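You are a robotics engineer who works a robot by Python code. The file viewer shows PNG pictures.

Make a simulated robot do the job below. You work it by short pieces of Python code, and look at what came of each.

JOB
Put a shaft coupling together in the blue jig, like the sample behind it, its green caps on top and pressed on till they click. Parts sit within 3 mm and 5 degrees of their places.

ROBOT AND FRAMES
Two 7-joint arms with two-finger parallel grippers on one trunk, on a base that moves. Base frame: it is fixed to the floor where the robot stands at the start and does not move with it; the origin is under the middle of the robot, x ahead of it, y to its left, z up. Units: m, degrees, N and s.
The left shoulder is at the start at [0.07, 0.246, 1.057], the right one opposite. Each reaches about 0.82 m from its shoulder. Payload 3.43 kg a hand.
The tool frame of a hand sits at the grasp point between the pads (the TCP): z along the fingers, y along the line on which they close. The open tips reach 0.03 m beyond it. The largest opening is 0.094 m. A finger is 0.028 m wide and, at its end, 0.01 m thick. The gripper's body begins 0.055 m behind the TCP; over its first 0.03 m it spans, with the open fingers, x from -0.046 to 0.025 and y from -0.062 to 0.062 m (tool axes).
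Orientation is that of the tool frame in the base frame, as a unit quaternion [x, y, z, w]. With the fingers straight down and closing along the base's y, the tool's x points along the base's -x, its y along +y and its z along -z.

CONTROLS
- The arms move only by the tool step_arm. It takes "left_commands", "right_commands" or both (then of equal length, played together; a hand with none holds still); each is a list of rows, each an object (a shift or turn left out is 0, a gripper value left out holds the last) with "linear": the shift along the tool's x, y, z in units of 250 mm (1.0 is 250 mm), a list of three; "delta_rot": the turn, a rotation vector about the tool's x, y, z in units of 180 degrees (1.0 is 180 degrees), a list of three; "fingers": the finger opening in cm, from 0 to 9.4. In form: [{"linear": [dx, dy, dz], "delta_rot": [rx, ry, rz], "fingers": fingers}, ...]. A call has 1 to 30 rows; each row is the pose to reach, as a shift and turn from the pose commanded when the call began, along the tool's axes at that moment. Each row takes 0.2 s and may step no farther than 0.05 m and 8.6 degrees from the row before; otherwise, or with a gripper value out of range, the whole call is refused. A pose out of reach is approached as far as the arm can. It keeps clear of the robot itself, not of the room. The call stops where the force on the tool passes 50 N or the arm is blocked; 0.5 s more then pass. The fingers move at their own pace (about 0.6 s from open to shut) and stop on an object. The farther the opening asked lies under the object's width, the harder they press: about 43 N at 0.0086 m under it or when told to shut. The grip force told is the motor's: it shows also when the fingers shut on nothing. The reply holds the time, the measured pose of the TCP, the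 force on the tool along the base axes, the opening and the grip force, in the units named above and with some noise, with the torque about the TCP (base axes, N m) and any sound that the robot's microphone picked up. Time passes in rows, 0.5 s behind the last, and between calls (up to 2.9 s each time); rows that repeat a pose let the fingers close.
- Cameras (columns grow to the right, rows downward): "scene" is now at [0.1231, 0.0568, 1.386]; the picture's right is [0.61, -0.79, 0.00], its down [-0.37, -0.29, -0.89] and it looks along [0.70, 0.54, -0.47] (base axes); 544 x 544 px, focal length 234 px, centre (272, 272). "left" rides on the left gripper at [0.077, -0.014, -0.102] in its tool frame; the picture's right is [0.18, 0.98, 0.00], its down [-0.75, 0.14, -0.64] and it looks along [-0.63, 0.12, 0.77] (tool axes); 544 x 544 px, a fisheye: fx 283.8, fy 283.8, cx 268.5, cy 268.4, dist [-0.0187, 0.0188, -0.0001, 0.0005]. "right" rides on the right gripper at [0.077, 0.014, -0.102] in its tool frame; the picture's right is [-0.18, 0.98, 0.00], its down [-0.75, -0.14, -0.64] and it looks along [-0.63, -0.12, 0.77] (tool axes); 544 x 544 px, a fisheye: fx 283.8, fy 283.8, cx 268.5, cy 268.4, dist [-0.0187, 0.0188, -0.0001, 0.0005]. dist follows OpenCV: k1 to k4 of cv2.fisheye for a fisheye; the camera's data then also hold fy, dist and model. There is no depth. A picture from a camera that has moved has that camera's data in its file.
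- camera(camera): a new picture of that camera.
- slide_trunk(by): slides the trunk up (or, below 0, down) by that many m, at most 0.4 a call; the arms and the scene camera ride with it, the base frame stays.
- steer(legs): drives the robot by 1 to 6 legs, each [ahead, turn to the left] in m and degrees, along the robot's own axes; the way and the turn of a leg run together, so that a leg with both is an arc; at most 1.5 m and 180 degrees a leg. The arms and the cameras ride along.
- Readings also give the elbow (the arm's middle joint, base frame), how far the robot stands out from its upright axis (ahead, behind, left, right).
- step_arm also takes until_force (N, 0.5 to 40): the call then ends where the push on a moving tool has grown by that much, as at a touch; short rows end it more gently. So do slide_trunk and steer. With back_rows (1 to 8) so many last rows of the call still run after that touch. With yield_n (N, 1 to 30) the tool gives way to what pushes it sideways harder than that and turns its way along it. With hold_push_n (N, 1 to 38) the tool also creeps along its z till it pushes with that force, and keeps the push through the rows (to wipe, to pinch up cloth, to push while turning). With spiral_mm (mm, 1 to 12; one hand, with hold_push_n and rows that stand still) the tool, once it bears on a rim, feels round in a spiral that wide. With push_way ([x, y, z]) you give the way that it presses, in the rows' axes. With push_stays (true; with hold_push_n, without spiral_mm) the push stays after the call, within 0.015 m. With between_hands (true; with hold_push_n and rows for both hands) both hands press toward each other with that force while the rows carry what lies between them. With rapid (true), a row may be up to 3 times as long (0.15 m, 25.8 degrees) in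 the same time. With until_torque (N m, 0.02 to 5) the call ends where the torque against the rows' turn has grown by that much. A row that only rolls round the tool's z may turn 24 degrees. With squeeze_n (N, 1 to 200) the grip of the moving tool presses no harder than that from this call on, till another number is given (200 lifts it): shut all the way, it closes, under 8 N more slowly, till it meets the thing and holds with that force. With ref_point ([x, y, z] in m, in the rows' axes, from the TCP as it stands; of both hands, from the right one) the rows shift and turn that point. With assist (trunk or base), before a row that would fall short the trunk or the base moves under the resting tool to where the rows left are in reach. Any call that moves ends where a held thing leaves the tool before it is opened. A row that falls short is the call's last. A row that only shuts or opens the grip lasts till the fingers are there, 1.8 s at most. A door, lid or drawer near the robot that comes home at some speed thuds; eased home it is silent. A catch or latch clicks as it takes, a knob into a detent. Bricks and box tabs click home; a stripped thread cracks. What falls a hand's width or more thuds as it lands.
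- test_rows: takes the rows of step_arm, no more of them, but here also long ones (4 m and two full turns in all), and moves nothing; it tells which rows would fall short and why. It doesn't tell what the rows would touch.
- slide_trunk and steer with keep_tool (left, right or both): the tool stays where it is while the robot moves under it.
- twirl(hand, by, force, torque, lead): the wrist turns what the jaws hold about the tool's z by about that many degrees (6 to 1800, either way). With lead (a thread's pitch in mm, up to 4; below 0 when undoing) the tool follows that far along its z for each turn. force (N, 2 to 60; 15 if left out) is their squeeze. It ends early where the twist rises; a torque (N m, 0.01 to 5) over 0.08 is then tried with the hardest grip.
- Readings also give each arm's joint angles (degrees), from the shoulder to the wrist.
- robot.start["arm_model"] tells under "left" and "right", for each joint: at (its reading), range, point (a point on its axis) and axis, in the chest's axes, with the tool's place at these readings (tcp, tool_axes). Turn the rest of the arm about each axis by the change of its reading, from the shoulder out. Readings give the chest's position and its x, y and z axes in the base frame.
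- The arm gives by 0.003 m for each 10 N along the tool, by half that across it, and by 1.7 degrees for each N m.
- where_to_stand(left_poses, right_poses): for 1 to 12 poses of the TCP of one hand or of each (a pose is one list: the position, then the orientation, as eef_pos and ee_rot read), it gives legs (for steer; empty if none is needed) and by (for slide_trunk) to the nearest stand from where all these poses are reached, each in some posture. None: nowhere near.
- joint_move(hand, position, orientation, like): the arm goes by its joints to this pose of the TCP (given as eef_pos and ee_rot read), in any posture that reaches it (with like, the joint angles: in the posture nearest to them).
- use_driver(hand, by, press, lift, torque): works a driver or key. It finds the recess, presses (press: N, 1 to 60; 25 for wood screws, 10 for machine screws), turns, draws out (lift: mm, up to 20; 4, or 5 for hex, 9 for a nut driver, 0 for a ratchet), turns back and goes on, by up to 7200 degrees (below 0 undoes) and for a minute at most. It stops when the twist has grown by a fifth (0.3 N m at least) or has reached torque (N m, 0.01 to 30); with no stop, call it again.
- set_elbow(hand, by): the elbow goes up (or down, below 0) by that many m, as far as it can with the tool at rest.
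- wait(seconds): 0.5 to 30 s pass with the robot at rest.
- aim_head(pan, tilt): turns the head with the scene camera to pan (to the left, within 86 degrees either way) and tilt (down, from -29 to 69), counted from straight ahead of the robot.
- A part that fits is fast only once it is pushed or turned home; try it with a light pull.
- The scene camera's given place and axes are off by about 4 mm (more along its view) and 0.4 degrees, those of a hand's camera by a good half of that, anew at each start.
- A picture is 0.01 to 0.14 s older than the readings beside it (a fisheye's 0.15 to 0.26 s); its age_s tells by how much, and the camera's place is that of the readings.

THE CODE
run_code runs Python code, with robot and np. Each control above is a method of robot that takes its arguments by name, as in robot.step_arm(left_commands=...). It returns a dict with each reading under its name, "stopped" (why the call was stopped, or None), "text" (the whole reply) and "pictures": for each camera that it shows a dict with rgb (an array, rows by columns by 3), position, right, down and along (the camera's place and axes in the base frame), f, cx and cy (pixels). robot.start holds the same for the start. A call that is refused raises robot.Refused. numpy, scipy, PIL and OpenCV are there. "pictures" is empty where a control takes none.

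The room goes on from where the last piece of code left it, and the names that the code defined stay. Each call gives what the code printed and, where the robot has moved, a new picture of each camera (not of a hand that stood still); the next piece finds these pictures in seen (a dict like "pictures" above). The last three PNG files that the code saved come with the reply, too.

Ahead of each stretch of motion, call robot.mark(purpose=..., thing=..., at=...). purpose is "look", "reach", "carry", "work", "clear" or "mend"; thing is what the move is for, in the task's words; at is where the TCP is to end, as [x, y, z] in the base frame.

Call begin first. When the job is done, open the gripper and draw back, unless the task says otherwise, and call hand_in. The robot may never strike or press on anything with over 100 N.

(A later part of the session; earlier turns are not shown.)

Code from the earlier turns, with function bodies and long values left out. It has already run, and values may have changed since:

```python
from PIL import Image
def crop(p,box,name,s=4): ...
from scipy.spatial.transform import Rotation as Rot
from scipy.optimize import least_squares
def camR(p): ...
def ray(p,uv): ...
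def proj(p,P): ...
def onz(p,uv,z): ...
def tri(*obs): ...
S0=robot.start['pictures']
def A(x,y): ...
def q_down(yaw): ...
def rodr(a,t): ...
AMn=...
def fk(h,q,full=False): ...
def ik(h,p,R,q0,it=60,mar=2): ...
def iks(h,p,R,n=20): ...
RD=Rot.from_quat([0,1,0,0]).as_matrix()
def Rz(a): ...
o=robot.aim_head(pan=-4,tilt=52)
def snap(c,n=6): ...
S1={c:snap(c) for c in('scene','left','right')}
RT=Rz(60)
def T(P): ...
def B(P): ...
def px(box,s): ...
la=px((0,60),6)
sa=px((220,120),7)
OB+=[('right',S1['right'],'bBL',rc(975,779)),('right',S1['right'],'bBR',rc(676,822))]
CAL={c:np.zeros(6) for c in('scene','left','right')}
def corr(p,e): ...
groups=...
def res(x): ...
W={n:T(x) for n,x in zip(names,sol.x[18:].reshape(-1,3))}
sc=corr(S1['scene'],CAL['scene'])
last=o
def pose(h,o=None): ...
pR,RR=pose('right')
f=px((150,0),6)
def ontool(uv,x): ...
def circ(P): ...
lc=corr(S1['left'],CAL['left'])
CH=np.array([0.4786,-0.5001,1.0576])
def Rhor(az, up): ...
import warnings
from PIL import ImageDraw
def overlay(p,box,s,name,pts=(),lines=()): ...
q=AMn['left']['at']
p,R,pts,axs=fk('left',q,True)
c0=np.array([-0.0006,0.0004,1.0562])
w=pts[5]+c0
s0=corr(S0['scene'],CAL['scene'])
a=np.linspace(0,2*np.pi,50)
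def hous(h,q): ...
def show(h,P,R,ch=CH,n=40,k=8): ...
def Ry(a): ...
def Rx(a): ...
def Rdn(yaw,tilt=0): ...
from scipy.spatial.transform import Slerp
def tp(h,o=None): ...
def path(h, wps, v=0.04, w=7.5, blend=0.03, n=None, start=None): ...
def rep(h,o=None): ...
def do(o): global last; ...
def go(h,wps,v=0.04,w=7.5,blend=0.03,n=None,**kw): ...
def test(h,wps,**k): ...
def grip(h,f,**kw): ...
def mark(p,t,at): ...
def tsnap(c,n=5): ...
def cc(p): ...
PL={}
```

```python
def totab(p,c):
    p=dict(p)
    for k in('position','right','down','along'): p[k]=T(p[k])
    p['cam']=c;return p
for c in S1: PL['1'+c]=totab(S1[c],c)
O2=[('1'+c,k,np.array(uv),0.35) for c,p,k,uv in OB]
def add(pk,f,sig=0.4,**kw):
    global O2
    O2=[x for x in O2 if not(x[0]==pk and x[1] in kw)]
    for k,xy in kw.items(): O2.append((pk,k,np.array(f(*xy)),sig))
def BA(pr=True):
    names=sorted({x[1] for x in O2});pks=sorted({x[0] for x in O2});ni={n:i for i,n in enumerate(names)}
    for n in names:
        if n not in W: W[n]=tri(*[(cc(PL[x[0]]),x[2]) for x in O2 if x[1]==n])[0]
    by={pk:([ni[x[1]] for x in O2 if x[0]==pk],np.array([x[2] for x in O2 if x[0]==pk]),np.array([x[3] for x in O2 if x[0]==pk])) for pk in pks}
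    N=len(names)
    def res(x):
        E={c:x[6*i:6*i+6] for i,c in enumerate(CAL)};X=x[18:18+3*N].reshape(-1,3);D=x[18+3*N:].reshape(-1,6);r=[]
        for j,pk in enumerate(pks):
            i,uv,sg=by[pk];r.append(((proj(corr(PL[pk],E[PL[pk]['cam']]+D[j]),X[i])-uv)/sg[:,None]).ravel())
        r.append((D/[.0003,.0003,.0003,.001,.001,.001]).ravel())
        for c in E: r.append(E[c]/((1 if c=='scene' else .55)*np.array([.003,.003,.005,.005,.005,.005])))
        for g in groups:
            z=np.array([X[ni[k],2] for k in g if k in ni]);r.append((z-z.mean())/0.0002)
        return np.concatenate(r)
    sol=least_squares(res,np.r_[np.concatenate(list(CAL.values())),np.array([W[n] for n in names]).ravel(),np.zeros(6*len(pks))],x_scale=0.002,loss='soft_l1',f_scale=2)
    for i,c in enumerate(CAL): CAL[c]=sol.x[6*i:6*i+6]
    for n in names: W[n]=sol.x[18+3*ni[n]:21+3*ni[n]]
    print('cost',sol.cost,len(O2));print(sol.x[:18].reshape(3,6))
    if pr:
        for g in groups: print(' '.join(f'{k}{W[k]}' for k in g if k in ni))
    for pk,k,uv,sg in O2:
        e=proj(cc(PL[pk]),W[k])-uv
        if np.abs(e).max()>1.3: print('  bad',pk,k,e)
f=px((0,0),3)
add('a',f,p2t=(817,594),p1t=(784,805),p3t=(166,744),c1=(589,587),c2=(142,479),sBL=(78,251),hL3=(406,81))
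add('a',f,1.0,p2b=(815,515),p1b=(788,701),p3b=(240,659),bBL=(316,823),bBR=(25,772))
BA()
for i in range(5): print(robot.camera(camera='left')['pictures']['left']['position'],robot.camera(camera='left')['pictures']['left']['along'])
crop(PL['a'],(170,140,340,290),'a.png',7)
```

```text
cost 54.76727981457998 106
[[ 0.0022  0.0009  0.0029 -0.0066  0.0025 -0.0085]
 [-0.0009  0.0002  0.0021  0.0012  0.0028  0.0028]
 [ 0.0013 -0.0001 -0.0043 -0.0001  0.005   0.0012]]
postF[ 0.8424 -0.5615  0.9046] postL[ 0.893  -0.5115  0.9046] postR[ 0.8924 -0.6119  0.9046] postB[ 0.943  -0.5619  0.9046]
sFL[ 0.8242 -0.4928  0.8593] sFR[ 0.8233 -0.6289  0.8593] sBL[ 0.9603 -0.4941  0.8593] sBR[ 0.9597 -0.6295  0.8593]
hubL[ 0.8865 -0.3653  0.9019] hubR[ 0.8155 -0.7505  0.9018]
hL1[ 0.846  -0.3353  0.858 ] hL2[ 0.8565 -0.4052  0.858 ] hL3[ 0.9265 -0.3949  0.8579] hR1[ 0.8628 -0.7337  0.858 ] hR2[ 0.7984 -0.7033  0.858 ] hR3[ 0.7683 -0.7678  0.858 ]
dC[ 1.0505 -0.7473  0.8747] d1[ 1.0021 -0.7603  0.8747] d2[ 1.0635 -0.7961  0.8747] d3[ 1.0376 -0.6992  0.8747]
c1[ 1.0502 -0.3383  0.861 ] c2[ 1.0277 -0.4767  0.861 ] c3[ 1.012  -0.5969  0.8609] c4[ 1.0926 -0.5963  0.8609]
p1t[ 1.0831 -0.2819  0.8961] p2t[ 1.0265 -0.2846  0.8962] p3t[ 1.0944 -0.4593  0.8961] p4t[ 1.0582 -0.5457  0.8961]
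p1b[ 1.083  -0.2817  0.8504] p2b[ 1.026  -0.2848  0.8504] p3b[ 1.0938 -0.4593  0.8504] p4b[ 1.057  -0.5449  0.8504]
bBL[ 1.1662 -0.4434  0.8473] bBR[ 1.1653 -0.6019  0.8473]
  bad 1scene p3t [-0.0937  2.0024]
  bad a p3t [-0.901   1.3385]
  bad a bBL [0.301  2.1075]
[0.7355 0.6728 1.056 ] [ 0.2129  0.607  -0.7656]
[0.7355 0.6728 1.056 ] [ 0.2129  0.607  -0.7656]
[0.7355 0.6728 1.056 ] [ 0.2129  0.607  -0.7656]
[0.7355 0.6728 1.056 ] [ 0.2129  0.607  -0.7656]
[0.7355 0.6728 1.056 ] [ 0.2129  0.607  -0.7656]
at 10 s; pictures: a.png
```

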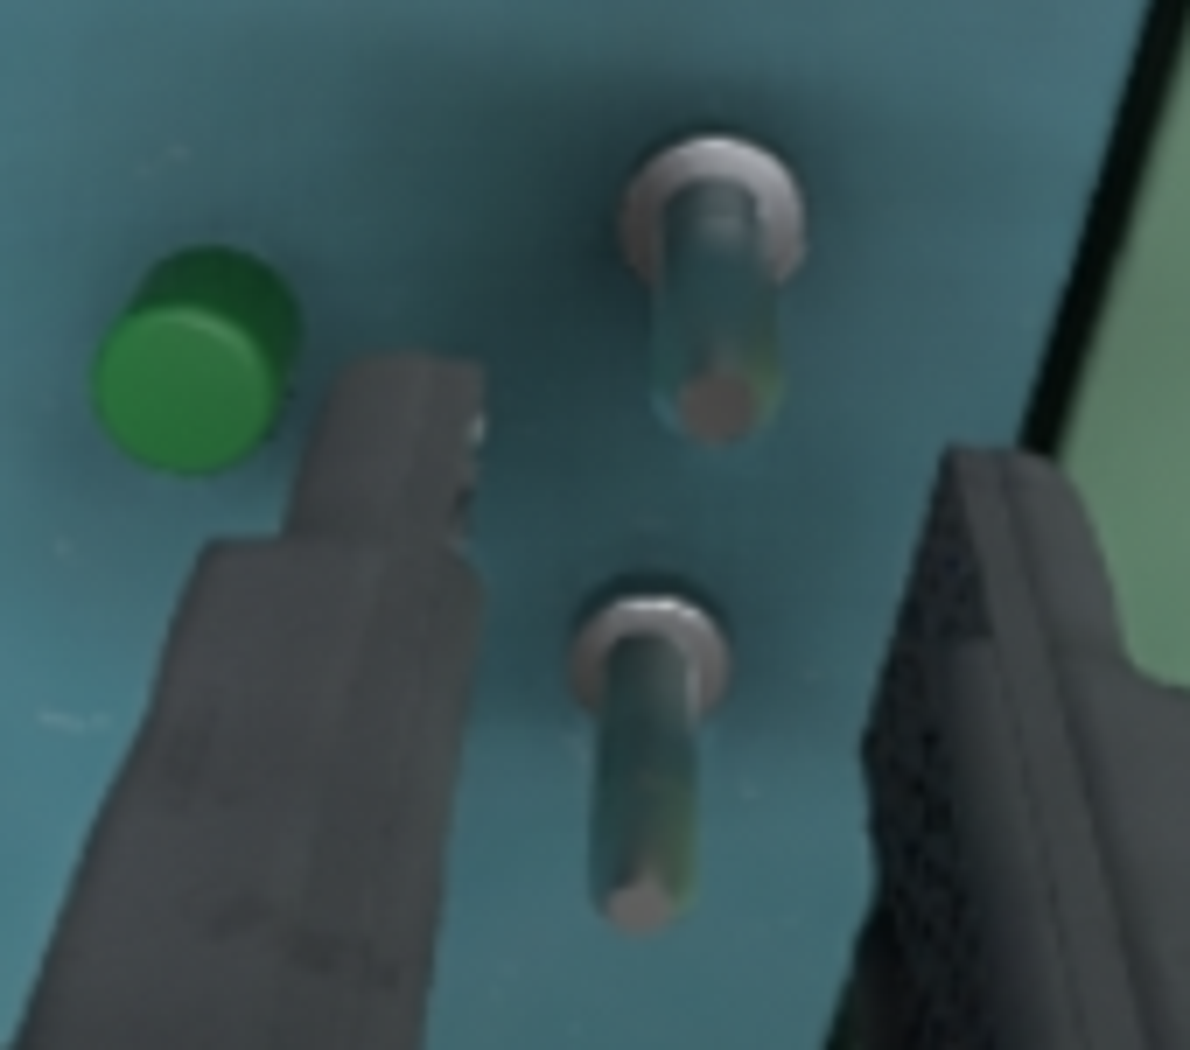

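```python
f=px((170,140),7);pa=cc(PL['a'])
def ontool(h,p,uv,ax,val):
    P,R=tp(h);oo,d=ray(p,uv);oo=R.T@(oo-P);d=R.T@d;return oo+d*(val-oo[ax])/d[ax]
for p_ in(PL['a'],pa):
    print([ontool('left',p_,f(*x),2,0.03) for x in[(484,365),(950,447)]])
    print([onz(p_,f(*x),0.8962) for x in[(717,406),(640,908)]],[onz(p_,f(*x),0.851) for x in[(713,220),(650,660)]])
d=lambda a,b,z,f=f:np.linalg.norm(onz(pa,f(*a),z)-onz(pa,f(*b),z))
print('shank',d((652,380),(782,380),0.891),d((590,870),(697,875),0.891),d((664,210),(760,210),0.853),'flat',d((680,406),(755,406),.896),'head',d((620,220),(806,220),.851),'cap',d((93,380),(280,395),.861))
f3=px((0,0),3);print('hole',d((693,47),(753,47),.857,f3),d((723,21),(723,74),.857,f3),'rib',d((539,172),(574,172),.857,f3),onz(pa,f3(556,172),.857),onz(pa,f3(558,190),.857))
```

```text
[array([ 0.0163, -0.0182,  0.03  ]), array([0.0159, 0.0164, 0.03  ])]
[array([ 1.0257, -0.2842,  0.8962]), array([ 1.0842, -0.281 ,  0.8962])] [array([ 1.0247, -0.2843,  0.851 ]), array([ 1.0825, -0.281 ,  0.851 ])]
[array([ 0.0157, -0.0183,  0.03  ]), array([0.0152, 0.0159, 0.03  ])]
[array([ 1.0262, -0.2844,  0.8962]), array([ 1.0841, -0.2812,  0.8962])] [array([ 1.0253, -0.2843,  0.851 ]), array([ 1.0827, -0.281 ,  0.851 ])]
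shank 0.011680230272156998 0.011370084019533763 0.010174902549320807 flat 0.006578509288607648 head 0.019966677488494494 cap 0.02104174780798314
hole 0.012510448523429363 0.012593369857112017 rib 0.007987515549149605 [ 0.9482 -0.3563  0.857 ] [ 0.9525 -0.3553  0.857 ]
at 10 s; pictures: none, as the robot has not moved
```

```python
go('left',[((1.0258,-0.2835,0.898),Rdn(0),None)],v=0.025)
PL['b0']=tsnap('left');pb0=tp('left')
grip('left',0,squeeze_n=20)
PL['b']=tsnap('left');pb=tp('left')
crop(PL['b0'],(170,140,340,290),'a.png',5);crop(PL['b'],(170,140,340,290),'b.png',5)
if 0.006<last['left_gripper_width']<0.014:
    mark('carry','bolt',(0.8424,-0.561,0.95))
    go('left',[((1.02,-0.29,0.985),None,None),((0.8424,-0.561,0.985),None,None),((0.8424,-0.561,0.975),Rdn(0),None)])
    PL['c']=tsnap('left');pc_=tp('left');crop(PL['c'],(100,100,440,330),'c.png',4)
```

```text
left p [ 1.0249 -0.2838  0.8959] z [-0.005 -0.001 -1.   ] y [ 0.003  1.    -0.001] F [ 0.2 -0.3 -0.3] M [-0.02  0.03  0.01] w 0.0319 0.0 q [143.0, -11.2, -5.1, 91.3, 32.0, -62.3, 9.9] chz 1.0577 None ["left joints allow a turn about the tool's z of: [240.0, -30.0]"]
left p [ 1.0245 -0.2837  0.8962] z [-0.005 -0.001 -1.   ] y [ 0.003  1.    -0.001] F [-0.2 -0.4  0.1] M [ 0.    0.01 -0.05] w 0.011 20.7 q [143.1, -11.2, -5.1, 91.3, 32.0, -62.4, 9.9] chz 1.0577 None ["left joints allow a turn about the tool's z of: [240.0, -30.0]"]
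left p [ 0.9452 -0.4032  0.985 ] z [ 0.  0. -1.] y [0.004 1.    0.   ] F [ 0.4  0.5 -1. ] M [-0.02  0.01  0.01] w 0.0109 20.0 q [162.4, -6.7, 19.4, 102.0, 19.5, -69.7, 39.2] chz 1.0571 None ['left hand out of reach, approached as far as the arm can: row 7 (row 7: the arm would meet the other arm; short by 0.009 m and 0.0 degrees)', "left joints allow a turn about the tool's z of: [190.0, 0.0]"]
at 15 s; pictures: scene, left, a.png, b.png, c.png
```

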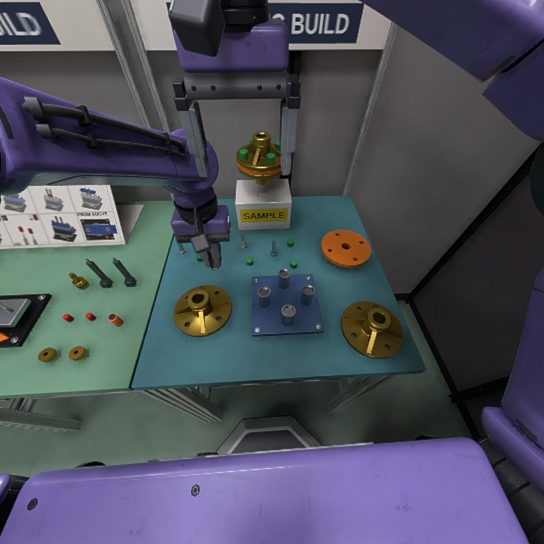

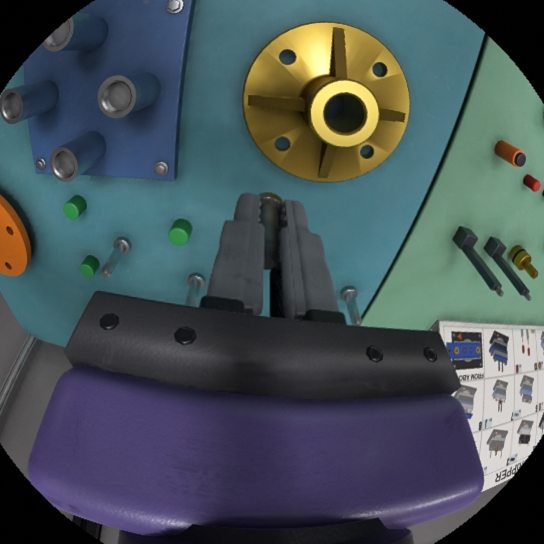

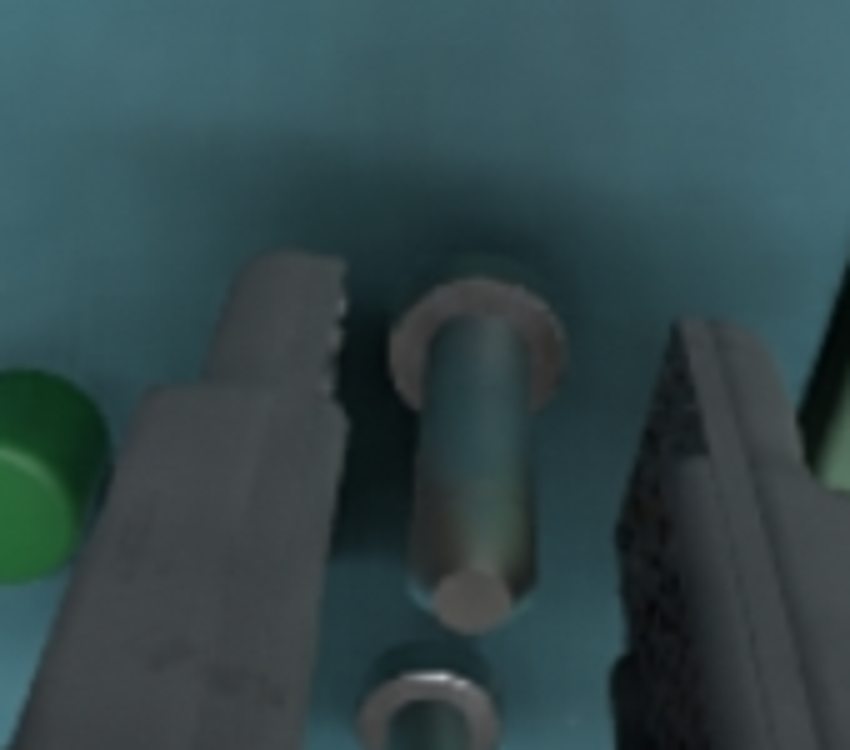

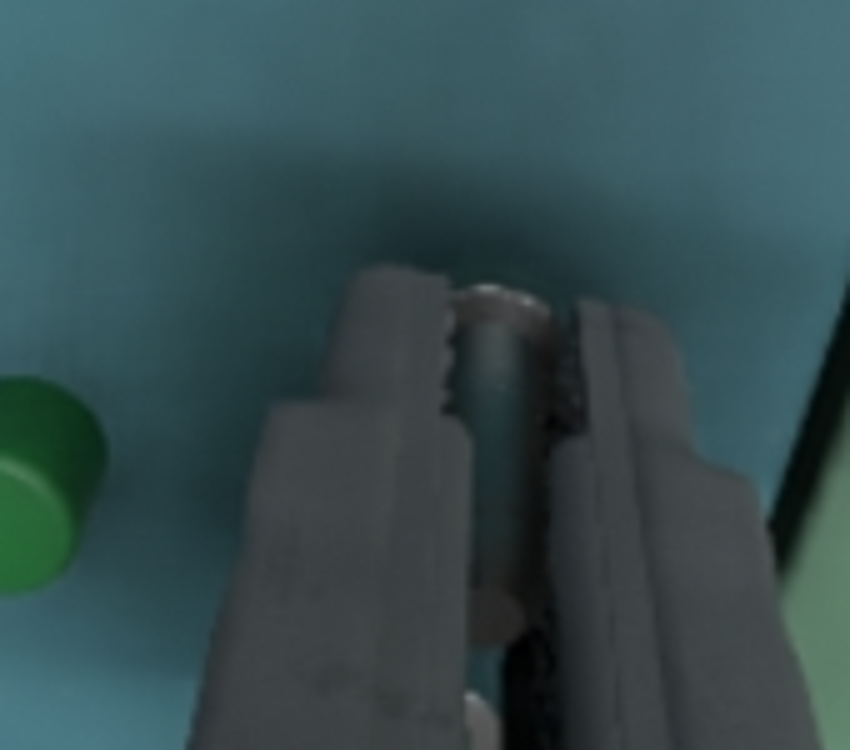

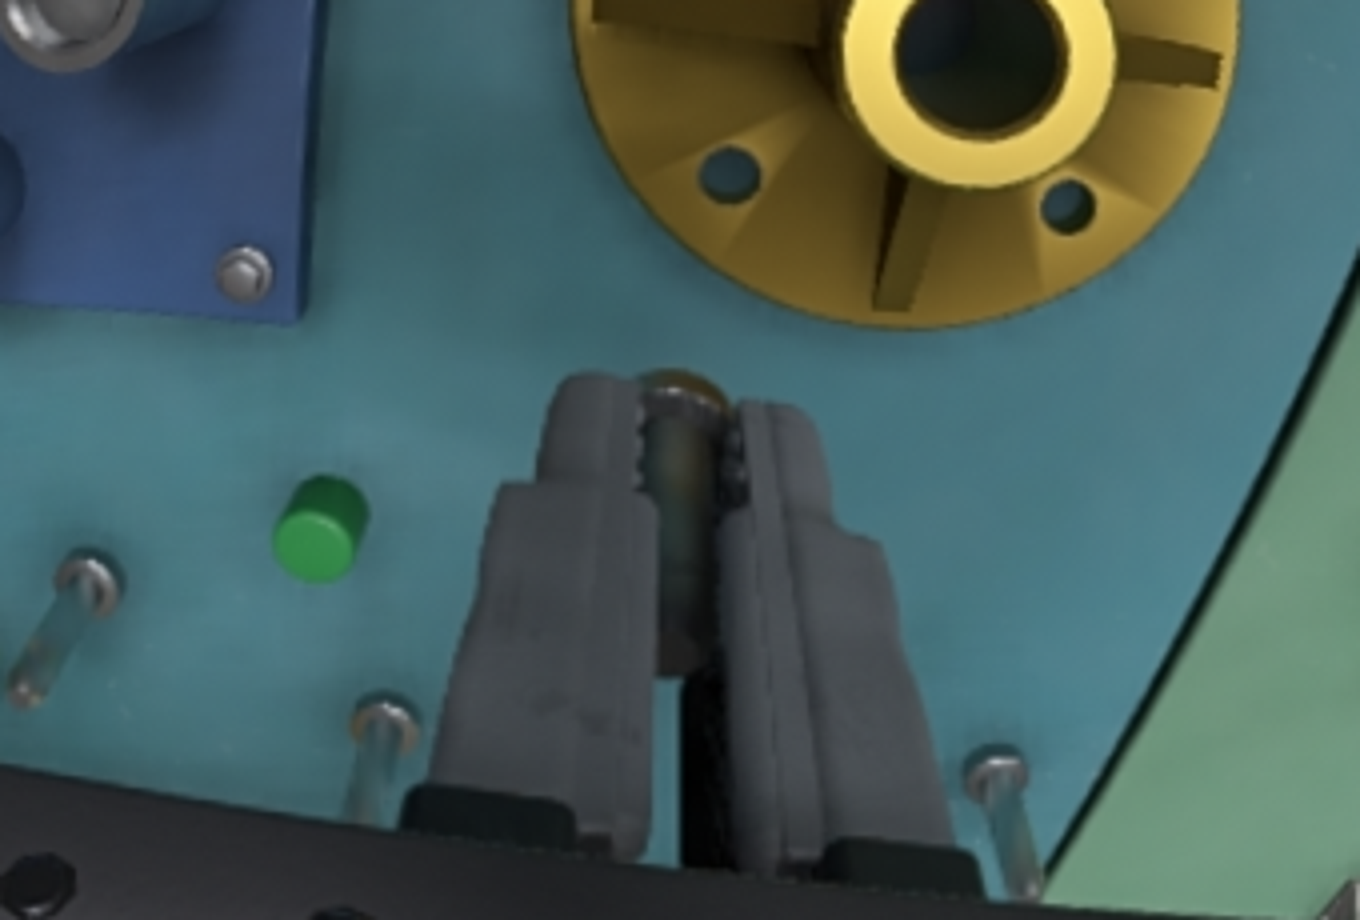

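```python
for P in [(0.80,-0.90,1.03),(0.846,-0.738,1.03)]:
    show('right',P,Rhor(-107,-1),n=80,k=14)
crop(PL['c'],(0,0,210,200),'a.png',6);crop(PL['c'],(225,10,425,195),'b.png',6)
```

```text
right (0.8, -0.9, 1.03) 34
    [  13.   20. -122.  114.   16. -162.  -51.] elb [ 0.62 -0.87  0.8 ] hous [-0.79 -0.28 -0.54]
    [  13.   20. -122.  114.   16. -162.  -51.] elb [ 0.62 -0.87  0.8 ] hous [-0.79 -0.28 -0.54]
    [   8.   22. -123.  114.    9. -150.  -65.] elb [ 0.6  -0.88  0.8 ] hous [-0.89 -0.25 -0.37]
    [ -27.   42. -123.  114.    3. -113. -112.] elb [ 0.47 -0.96  0.87] hous [-0.91 -0.24  0.33]
    [ -63.   54. -109.  114.   17.  -99. -140.] elb [ 0.42 -1.    0.98] hous [-0.68 -0.32  0.67]
    [  57.  124.  104.  115.   44.  -99. -170.] elb [ 0.44 -1.    1.14] hous [-0.3  -0.43  0.85]
    [ 113.  125.   73.  115.   18.  -99. -143.] elb [ 0.42 -1.    0.99] hous [-0.65 -0.32  0.69]
    [ 124.  127.   67.  115.   14. -101. -135.] elb [ 0.43 -0.99  0.96] hous [-0.73 -0.3   0.62]
    [ 152.  137.   58.  115.    4. -112. -114.] elb [ 0.47 -0.96  0.88] hous [-0.9  -0.25  0.35]
    [   9.   22. -123.  114.   61.  154.  -11.] elb [ 0.61 -0.88  0.8 ] hous [-0.3  -0.43 -0.85]
    [   8.   22. -123.  114.   64.  150.   -9.] elb [ 0.6  -0.88  0.8 ] hous [-0.27 -0.44 -0.86]
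    [   3.   26. -124.  114.   74.  142.   -5.] elb [ 0.58 -0.89  0.81] hous [-0.22 -0.46 -0.86]
    [ -26.   42. -123.  114.  108.  113.   -6.] elb [ 0.48 -0.96  0.87] hous [-0.23 -0.45 -0.86]
    [ 75. 122.  94. 114. 156.  97. -41.] elb [ 0.42 -1.01  1.09] hous [-0.69 -0.31 -0.65]
    [ 62. 123. 101. 115. 161.  99. -48.] elb [ 0.43 -1.    1.13] hous [-0.76 -0.29 -0.58]
    [105. 124.  77. 115. 142.  98. -26.] elb [ 0.42 -1.    1.01] hous [-0.52 -0.36 -0.78]
    [150. 136.  58. 114. 112. 111.  -7.] elb [ 0.47 -0.97  0.88] hous [-0.25 -0.45 -0.86]
right (0.846, -0.738, 1.03) 59
    [  19.  -10. -139.  134.  -12. -162.  -49.] elb [ 0.67 -0.72  0.79] hous [-0.77 -0.29 -0.57]
    [  14.   -3. -142.  134.  -24. -142.  -67.] elb [ 0.64 -0.75  0.78] hous [-0.91 -0.25 -0.34]
    [ 161.    8.  -35.  135.  120. -127.  158.] elb [ 0.66 -0.8   1.32] hous [ 0.16 -0.57  0.8 ]
    [ 166.   16.  -33.  134.  108. -115.  154.] elb [ 0.64 -0.84  1.32] hous [ 0.22 -0.59  0.78]
    [ -20.   43. -145.  135.  -26.  -78. -122.] elb [ 0.5  -0.96  0.86] hous [-0.85 -0.26  0.45]
    [  89.  111.   85.  135.   15.  -57. -170.] elb [ 0.47 -1.03  1.06] hous [-0.29 -0.43  0.85]
    [  90.  111.   85.  134.   15.  -57. -170.] elb [ 0.47 -1.03  1.06] hous [-0.29 -0.43  0.85]
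    [ 42. 116. 124. 135.  40. -62. 170.] elb [ 0.49 -1.02  1.15] hous [-0.   -0.52  0.85]
    [ 42. 116. 124. 135.  40. -62. 170.] elb [ 0.49 -1.02  1.15] hous [-0.   -0.52  0.85]
    [ 30. 120. 133. 135.  49. -65. 164.] elb [ 0.5  -1.01  1.18] hous [ 0.08 -0.55  0.83]
    [ 145.  124.   42.  135.  -15.  -66. -138.] elb [ 0.48 -1.    0.92] hous [-0.7  -0.31  0.64]
    [ 162.    9.  -34.  135. -149.  126. -111.] elb [ 0.66 -0.81  1.32] hous [-0.92 -0.24  0.31]
    [ 95. 111.  81. 134. 162.  58. -19.] elb [ 0.47 -1.03  1.05] hous [-0.41 -0.4  -0.82]
    [108. 112.  69. 134. 155.  58. -13.] elb [ 0.47 -1.02  1.02] hous [-0.33 -0.42 -0.84]
    [  22.  125.  138.  134. -161.   69.  -58.] elb [ 0.51 -1.    1.2 ] hous [-0.85 -0.26 -0.46]
at 15 s; pictures: a.png, b.png
```

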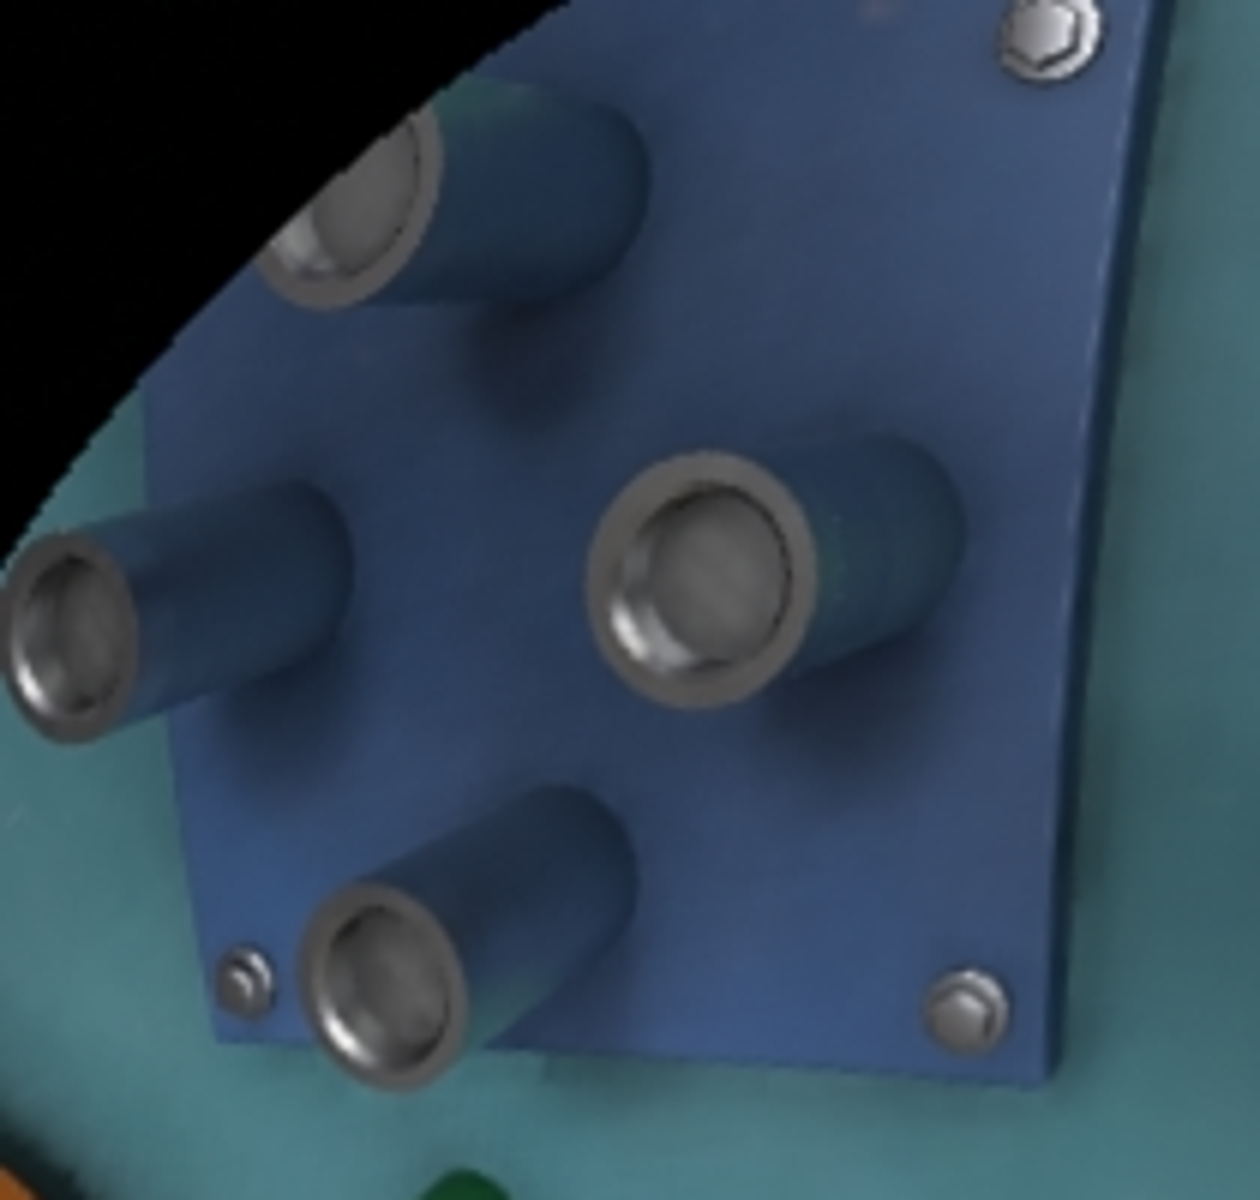

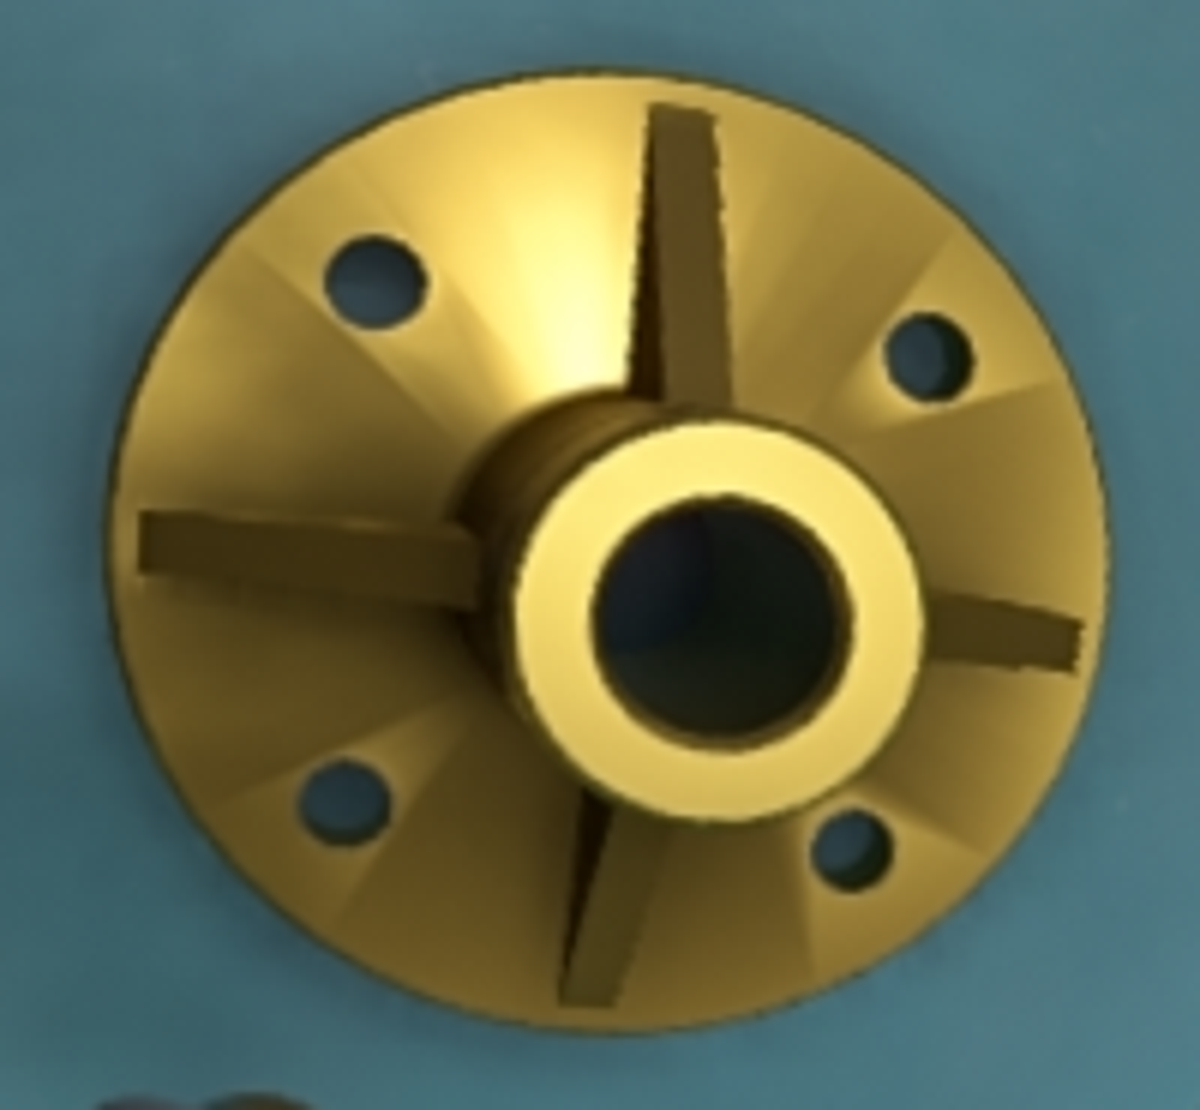

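```python
f=px((0,0),6);add('c',f,postL=(702,580),postB=(384,986),postR=(70,638),sFL=(1038,33),sBL=(958,1020),sBR=(235,988))
f=px((225,10),6);add('c',f,hubL=(722,622),hL1=(929,357),hL2=(376,282),hL3=(345,802))
f=px((100,100),4);add('c',f,c2=(315,546),p4t=(25,693))
f=px((170,140),5);add('b0',f,p2t=(472,601))
O2=[x for x in O2 if not(x[1][0]=='p' and x[1][-1]=='b') and not (x[0]=='1scene' and x[1]=='p3t')]
groups=[g for g in groups if g[0]!='p1b']+[['p2h']]
add('b0',f,p2h=(478,352));add('a',px((170,140),7),p2h=(713,222),p2t=(717,406),p1t=(640,908))
BA()
def sim(h,seq,q,chz):
    ch=np.array([CH[0],CH[1],chz]);pp=None
    for nm,P,R in seq:
        P=np.array(P,float);ok=True
        if pp is None: q,ok=ik(h,P-ch,R,q,200)
        else:
            sl=Slerp([0,1],Rot.from_matrix([pp[1],R]))
            for t in np.linspace(0,1,12)[1:]:
                q,k=ik(h,pp[0]+(P-pp[0])*t-ch,sl(t).as_matrix(),q);ok&=k
        pp=(P,R);print('  ',nm,ok,q.round(),(fk(h,q,True)[2][3]+ch).round(2),hous(h,q).round(2))
for chz in(1.057,1.16):
  for q0,sg in(([90,100,85,114,15,-90,160],-1),([90,100,85,114,150,90,-30],1)):
    print(chz,q0)
    Rh=Rhor(-107,-1)
    sim('right',[('ready',(0.80,-0.90,1.03),Rh),('ho',(0.846,-0.738,1.03),Rh),('r90',(0.846,-0.738,1.03),Rh@Rz(90*sg)),('r180',(0.86,-0.64,1.0),Rhor(-113,1)),('pl',(0.86,-0.64,0.92),Rhor(-113,1)),('back',(1.02,-0.88,0.92),Rhor(-100,1)),('pre',(1.03,-0.87,0.869),Rhor(-100,1))],q0,chz)
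  sim('left',[('now',(0.945,-0.403,0.985),Rdn(0)),('F',(0.842,-0.561,0.95),Rdn(0)),('R',(0.893,-0.612,0.95),Rdn(0)),('p4',(1.058,-0.546,0.896),Rdn(0)),('fl',(0.812,-0.74,0.905),Rdn(-70,30)),('ho',(0.86,-0.65,1.08),Rdn(-40,30))],last['left_joint angles'],chz)
```

```text
cost 90.05801092726375 106
[[ 0.0017  0.0002  0.0017 -0.0072  0.0035 -0.0102]
 [-0.001  -0.0007  0.0032  0.0022  0.0005  0.0019]
 [ 0.0016  0.0005 -0.0055  0.0006  0.0048 -0.0006]]
postF[ 0.842  -0.5617  0.9059] postL[ 0.8923 -0.5116  0.9059] postR[ 0.8921 -0.6121  0.9059] postB[ 0.9423 -0.5619  0.9059]
sFL[ 0.8235 -0.494   0.8615] sFR[ 0.8227 -0.629   0.8614] sBL[ 0.96   -0.494   0.8614] sBR[ 0.9597 -0.6303  0.8615]
hubL[ 0.8856 -0.3652  0.9036] hubR[ 0.8153 -0.7507  0.9036]
hL1[ 0.8453 -0.3353  0.8595] hL2[ 0.8556 -0.4053  0.8595] hL3[ 0.9258 -0.3953  0.8593] hR1[ 0.8625 -0.734   0.8594] hR2[ 0.7981 -0.7037  0.8594] hR3[ 0.7681 -0.7683  0.8594]
dC[ 1.0501 -0.7473  0.8762] d1[ 1.0018 -0.7604  0.8762] d2[ 1.0633 -0.7961  0.8762] d3[ 1.0372 -0.6992  0.8762]
c1[ 1.0488 -0.3386  0.8627] c2[ 1.027  -0.4762  0.8626] c3[ 1.0113 -0.5969  0.8626] c4[ 1.0917 -0.5961  0.8626]
p1t[ 1.0826 -0.2823  0.897 ] p2t[ 1.0253 -0.2851  0.8971] p3t[ 1.0931 -0.4591  0.897 ] p4t[ 1.0576 -0.5455  0.8971]
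bBL[ 1.1647 -0.4434  0.849 ] bBR[ 1.1642 -0.6017  0.849 ]
p2h[ 1.0258 -0.2849  0.8488]
  bad a p3t [-1.6444  1.8041]
  bad a c2 [-1.4042  0.915 ]
  bad a sBL [-2.2293  0.5035]
  bad a hL3 [-2.0337 -0.9626]
  bad a bBL [-0.2941  3.0486]
  bad c postL [1.705  0.1113]
  bad c postB [ 1.4192 -0.4081]
  bad c postR [ 1.8312 -0.5516]
  bad c sFL [2.4267 0.6825]
  bad c sBL [ 1.7905 -1.4902]
  bad c sBR [ 2.422  -1.1772]
  bad b0 p2t [-1.6781  0.0606]
  bad b0 p2h [-1.4532 -0.0312]
1.057 [90, 100, 85, 114, 15, -90, 160]
   ready False [  -1.  144.  124.  115.   89. -126.  170.] [ 0.57 -0.93  1.28] [-0.02 -0.52  0.86]
   ho True [  7. 137. 145. 135.  74. -81. 153.] [ 0.55 -0.96  1.26] [ 0.23 -0.59  0.77]
   r90 True [ 15. 129. 142. 135.  63. -73.  67.] [ 0.53 -0.98  1.23] [ 0.18 -0.58  0.8 ]
   r180 False [ 20. 101. 144. 142.  41. -31. -34.] [ 0.56 -1.03  1.1 ] [ 0.26 -0.65  0.72]
   pl False [ 16.  92. 134. 138.  38. -31. -47.] [ 0.57 -1.04  1.05] [ 0.39 -0.71  0.59]
   back True [  41.   63.  140.   64.   14. -106.   28.] [ 0.66 -1.    0.96] [-0.49 -0.42  0.76]
   pre True [  40.   57.  138.   57.   12. -108.   24.] [ 0.68 -0.98  0.94] [-0.44 -0.43  0.79]
1.057 [90, 100, 85, 114, 150, 90, -30]
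   ready True [ 90. 122.  85. 115. 149.  97. -33.] [ 0.42 -1.01  1.05] [-0.6  -0.34 -0.72]
   ho True [ 95. 111.  81. 134. 162.  58. -18.] [ 0.47 -1.03  1.05] [-0.41 -0.4  -0.82]
   r90 True [ 95. 111.  81. 134. 162.  58.  72.] [ 0.47 -1.03  1.05] [-0.41 -0.4  -0.82]
   r180 False [135. 101.  34. 142. 162.  27. 170.] [ 0.54 -1.03  1.01] [-0.32 -0.4  -0.85]
   pl False [146. 105.   8. 138. 162.  28. 153.] [ 0.53 -1.03  0.98] [-0.55 -0.31 -0.77]
   back False [168. 104.   6.  80. 142.  77. 153.] [ 0.56 -1.03  0.99] [-0.66 -0.25 -0.7 ]
   pre False [168. 108.   1.  88. 142.  71. 152.] [ 0.56 -1.02  0.96] [-0.67 -0.27 -0.69]
   now True [162.  -7.  19. 102.  20. -69.  39.] [ 0.66 -0.3   1.32] [-0.55 -0.67  0.5 ]
   F True [168. -20.  42. 104.  25. -63.  58.] [ 0.63 -0.37  1.31] [-0.73 -0.46  0.5 ]
   R True [151. -21.  44.  84.  13. -72.  71.] [ 0.7  -0.38  1.28] [-0.82 -0.29  0.5 ]
   p4 True [122. -19.  27.  52.   9. -83.  59.] [ 0.79 -0.36  1.18] [-0.75 -0.44  0.5 ]
   fl True [144. -21.  61.  97. -34. -25.  26.] [ 0.71 -0.38  1.26] [-0.93  0.27  0.25]
   ho True [165.  -4.  60.  99. -15. -51.  46.] [ 0.64 -0.3   1.33] [-0.99  0.05  0.12]
1.16 [90, 100, 85, 114, 15, -90, 160]
   ready True [ 39. 116. 102. 110.  46. -99. 170.] [ 0.49 -1.02  1.24] [-0.   -0.52  0.85]
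   ho True [ 38. 105. 111. 129.  34. -60. 156.] [ 0.53 -1.03  1.2 ] [ 0.19 -0.58  0.79]
   r90 True [ 50. 104. 100. 129.  30. -59.  69.] [ 0.52 -1.03  1.19] [ 0.15 -0.57  0.81]
   r180 True [ 58.  89.  88. 135.  36. -32. -49.] [ 0.58 -1.04  1.14] [ 0.41 -0.72  0.56]
   pl True [ 51.  80.  84. 125.  42. -39. -61.] [ 0.61 -1.03  1.11] [ 0.5  -0.76  0.42]
   back True [  63.   59.   87.   48.   43. -112.    8.] [ 0.7  -0.98  1.08] [-0.2  -0.47  0.86]
   pre True [  57.   46.   89.   30.   48. -121.    9.] [ 0.73 -0.94  1.04] [-0.23 -0.47  0.85]
1.16 [90, 100, 85, 114, 150, 90, -30]
   ready True [ 85. 117.  72. 110. 149.  96. -52.] [ 0.44 -1.02  1.16] [-0.8  -0.28 -0.53]
   ho True [ 98. 107.  58. 129. 162.  58. -38.] [ 0.49 -1.03  1.14] [-0.66 -0.32 -0.68]
   r90 True [ 98. 107.  58. 129. 162.  58.  52.] [ 0.49 -1.03  1.14] [-0.66 -0.32 -0.68]
   r180 True [150. 107.  -0. 135. 162.  29. 149.] [ 0.53 -1.02  1.07] [-0.61 -0.28 -0.74]
   pl True [160. 116. -18. 125. 154.  35. 141.] [ 0.53 -1.    1.02] [-0.7  -0.25 -0.67]
   back False [168. 124.  11.  81. 117.  81. 156.] [ 0.54 -0.99  1.  ] [-0.68 -0.3  -0.67]
   pre False [168. 126.   4.  74. 117.  78. 155.] [ 0.54 -0.98  0.99] [-0.8  -0.23 -0.55]
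   now True [152. -11.  18. 106.  14. -51.  33.] [ 0.71 -0.32  1.4 ] [-0.48 -0.72  0.5 ]
   F True [151. -21.  42. 106.   3. -46.  65.] [ 0.7  -0.38  1.38] [-0.78 -0.37  0.5 ]
   R True [135. -21.  44.  86.  -8. -59.  77.] [ 0.75 -0.38  1.33] [-0.84 -0.2   0.5 ]
   p4 True [108. -17.  32.  49.  -9. -73.  61.] [ 0.82 -0.36  1.22] [-0.76 -0.42  0.5 ]
   fl True [118. -21.  59.  95. -82. -31.  59.] [ 0.79 -0.38  1.27] [-0.72  0.69  0.06]
   ho True [142.  -1.  68. 107. -56. -51.  76.] [ 0.73 -0.29  1.38] [-0.89  0.47  0.01]
at 15 s; pictures: none, as the robot has not moved
```

```python
def quatB(R): return Rot.from_matrix(RT@R).as_quat().tolist()
mark('reach','flange',(0.82,-0.90,1.03))
o=do(robot.slide_trunk(by=0.08,keep_tool='left'));rep('left')
try:
    o=do(robot.joint_move(hand='right',position=B((0.82,-0.90,1.03)).tolist(),orientation=quatB(Rhor(-107,1)),like=[70,108,85,110,35,-99,-3]));rep('right')
except robot.Refused as e: print(e)
print(T(last['right_elbow']))
test('left',[((0.842,-0.561,0.985),None,None),((0.842,-0.561,0.945),Rdn(0),None)])
```

```text
left p [ 0.9454 -0.4033  0.9846] z [-0.003 -0.001 -1.   ] y [ 0.004  1.    -0.001] F [-0.7  0.2 -0.4] M [0.   0.   0.01] w 0.0109 20.1 q [154.4, -9.7, 18.1, 105.6, 15.6, -55.3, 34.1] chz 1.1369 None []
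right p [ 0.8198 -0.9004  1.0296] z [ 0.293  0.956 -0.003] y [0.002 0.002 1.   ] F [ 0.5  0.3 -0.4] M [-0.01 -0.03 -0.01] w 0.0941 0.1 q [73.2, 114.3, 83.7, 109.3, 32.3, -94.5, 5.3] chz 1.1373 None []
[ 0.4609 -1.026   1.1617]
every row is in reach
at 22 s; pictures: scene, right
```

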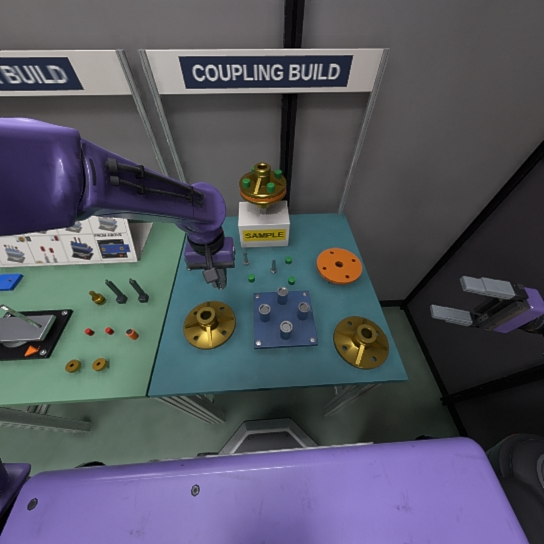

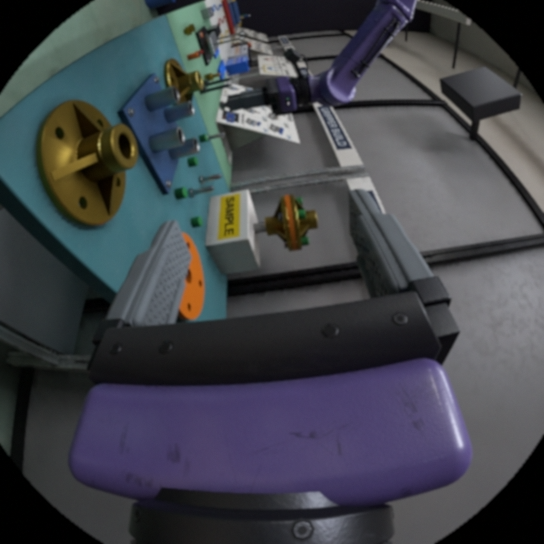

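```python
PL['r2']=tsnap('right');PL['s2']=tsnap('scene')
Image.fromarray(PL['r2']['rgb']).crop((240,180,330,265)).resize((900,850),Image.BICUBIC).rotate(90,expand=True).save('a.png')
mark('carry','bolt',(0.842,-0.561,0.947))
go('left',[((0.842,-0.561,0.978),Rdn(0),None)])
PL['d']=tsnap('left');crop(PL['d'],(130,110,410,300),'b.png',5)
```

```text
left p [ 0.8421 -0.5611  0.9778] z [ 0.     0.004 -1.   ] y [0.004 1.    0.004] F [ 0.5 -0.1 -0.1] M [-0.02 -0.    0.02] w 0.0109 20.3 q [151.1, -11.5, 47.9, 105.8, -4.2, -56.2, 75.2] chz 1.1377 None ["left joints allow a turn about the tool's z of: [330.0, -30.0]"]
at 23 s; pictures: scene, left, a.png, b.png
```

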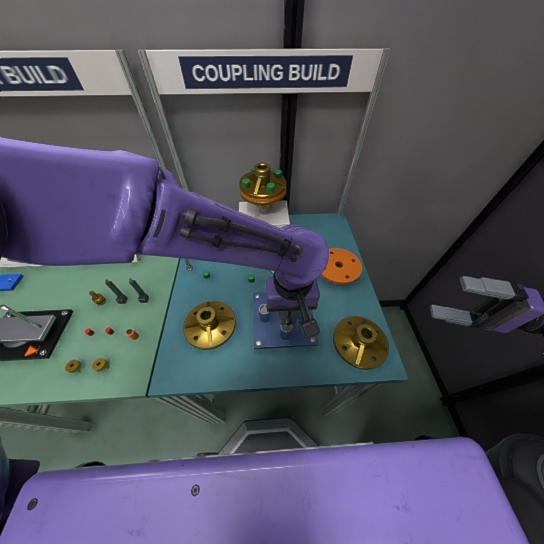

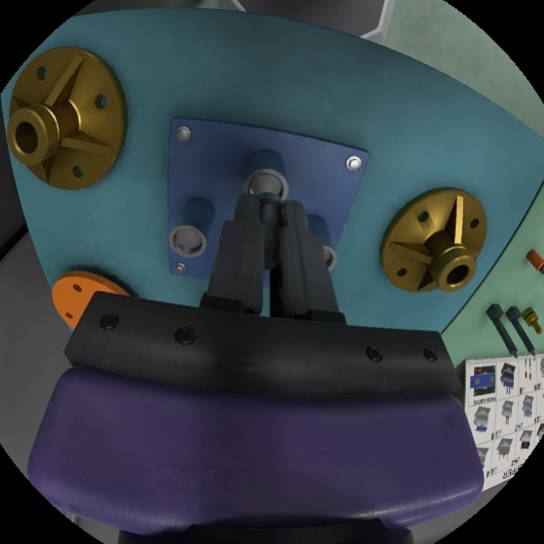

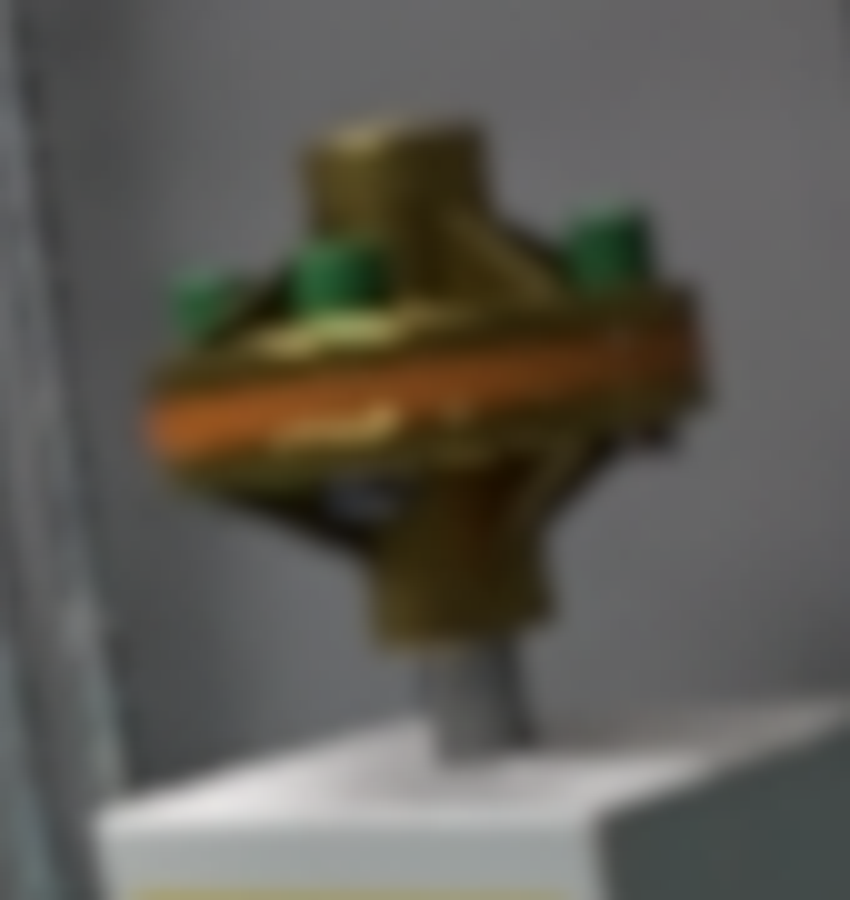

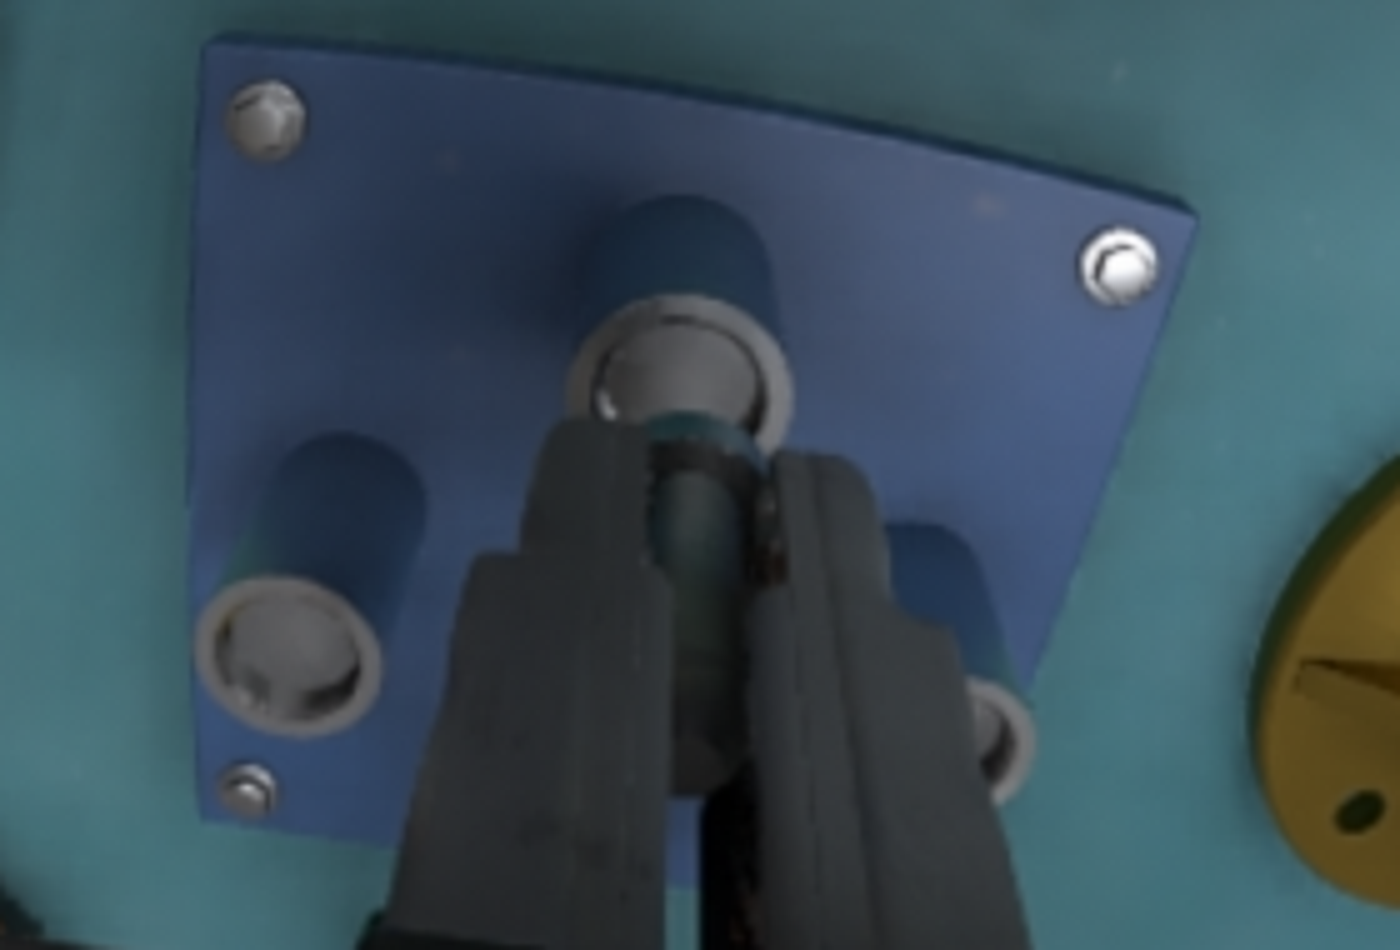

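```python
f=px((130,110),5);pd=cc(PL['d'])
print('F',circ([onz(pd,f(*x),0.906) for x in[(567,395),(600,325),(680,292),(760,325),(794,400),(780,447)]]))
print('Fin',circ([onz(pd,f(*x),0.906) for x in[(590,390),(680,313),(770,400)]]))
print('R',circ([onz(pd,f(*x),0.906) for x in[(196,645),(280,576),(382,665),(295,738),(222,705),(355,605)]]))
add('d',f,sFR=(264,124),sFL=(1123,270),sBR=(244,795),postR=(288,657),postF=(680,396))
fb=px((170,140),5)
print('tip',ontool('left',pd,fb(487,616),2,-0.001), 'head front',ontool('left',pd,f(690,411),2,0.0465))
P,R=tp('left');a=np.linspace(0,2*np.pi,60);C=np.c_[np.cos(a),np.sin(a),0*a]
overlay(pd,(220,140,320,280),9,'a.png',lines=[P+(C*0.0097+[-0.001,-0.001,z])@R.T for z in(0.047,0.041)]+[P+(C*0.0033+[-0.001,-0.001,-0.001])@R.T]+[C*0.0145+[0.842,-0.5617,0.906]])
crop(PL['d'],(0,35,140,200),'b.png',6);crop(PL['d'],(370,175,500,305),'c.png',6)
```

```text
F (array([ 0.8413, -0.5627]), np.float64(0.014920284724026942))
Fin (array([ 0.8409, -0.5628]), np.float64(0.011815527751022731))
R (array([ 0.8921, -0.6136]), np.float64(0.014803548794429825))
tip [-0.0024 -0.0003 -0.001 ] head front [ 0.0106 -0.0025  0.0465]
at 23 s; pictures: a.png, b.png, c.png
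```

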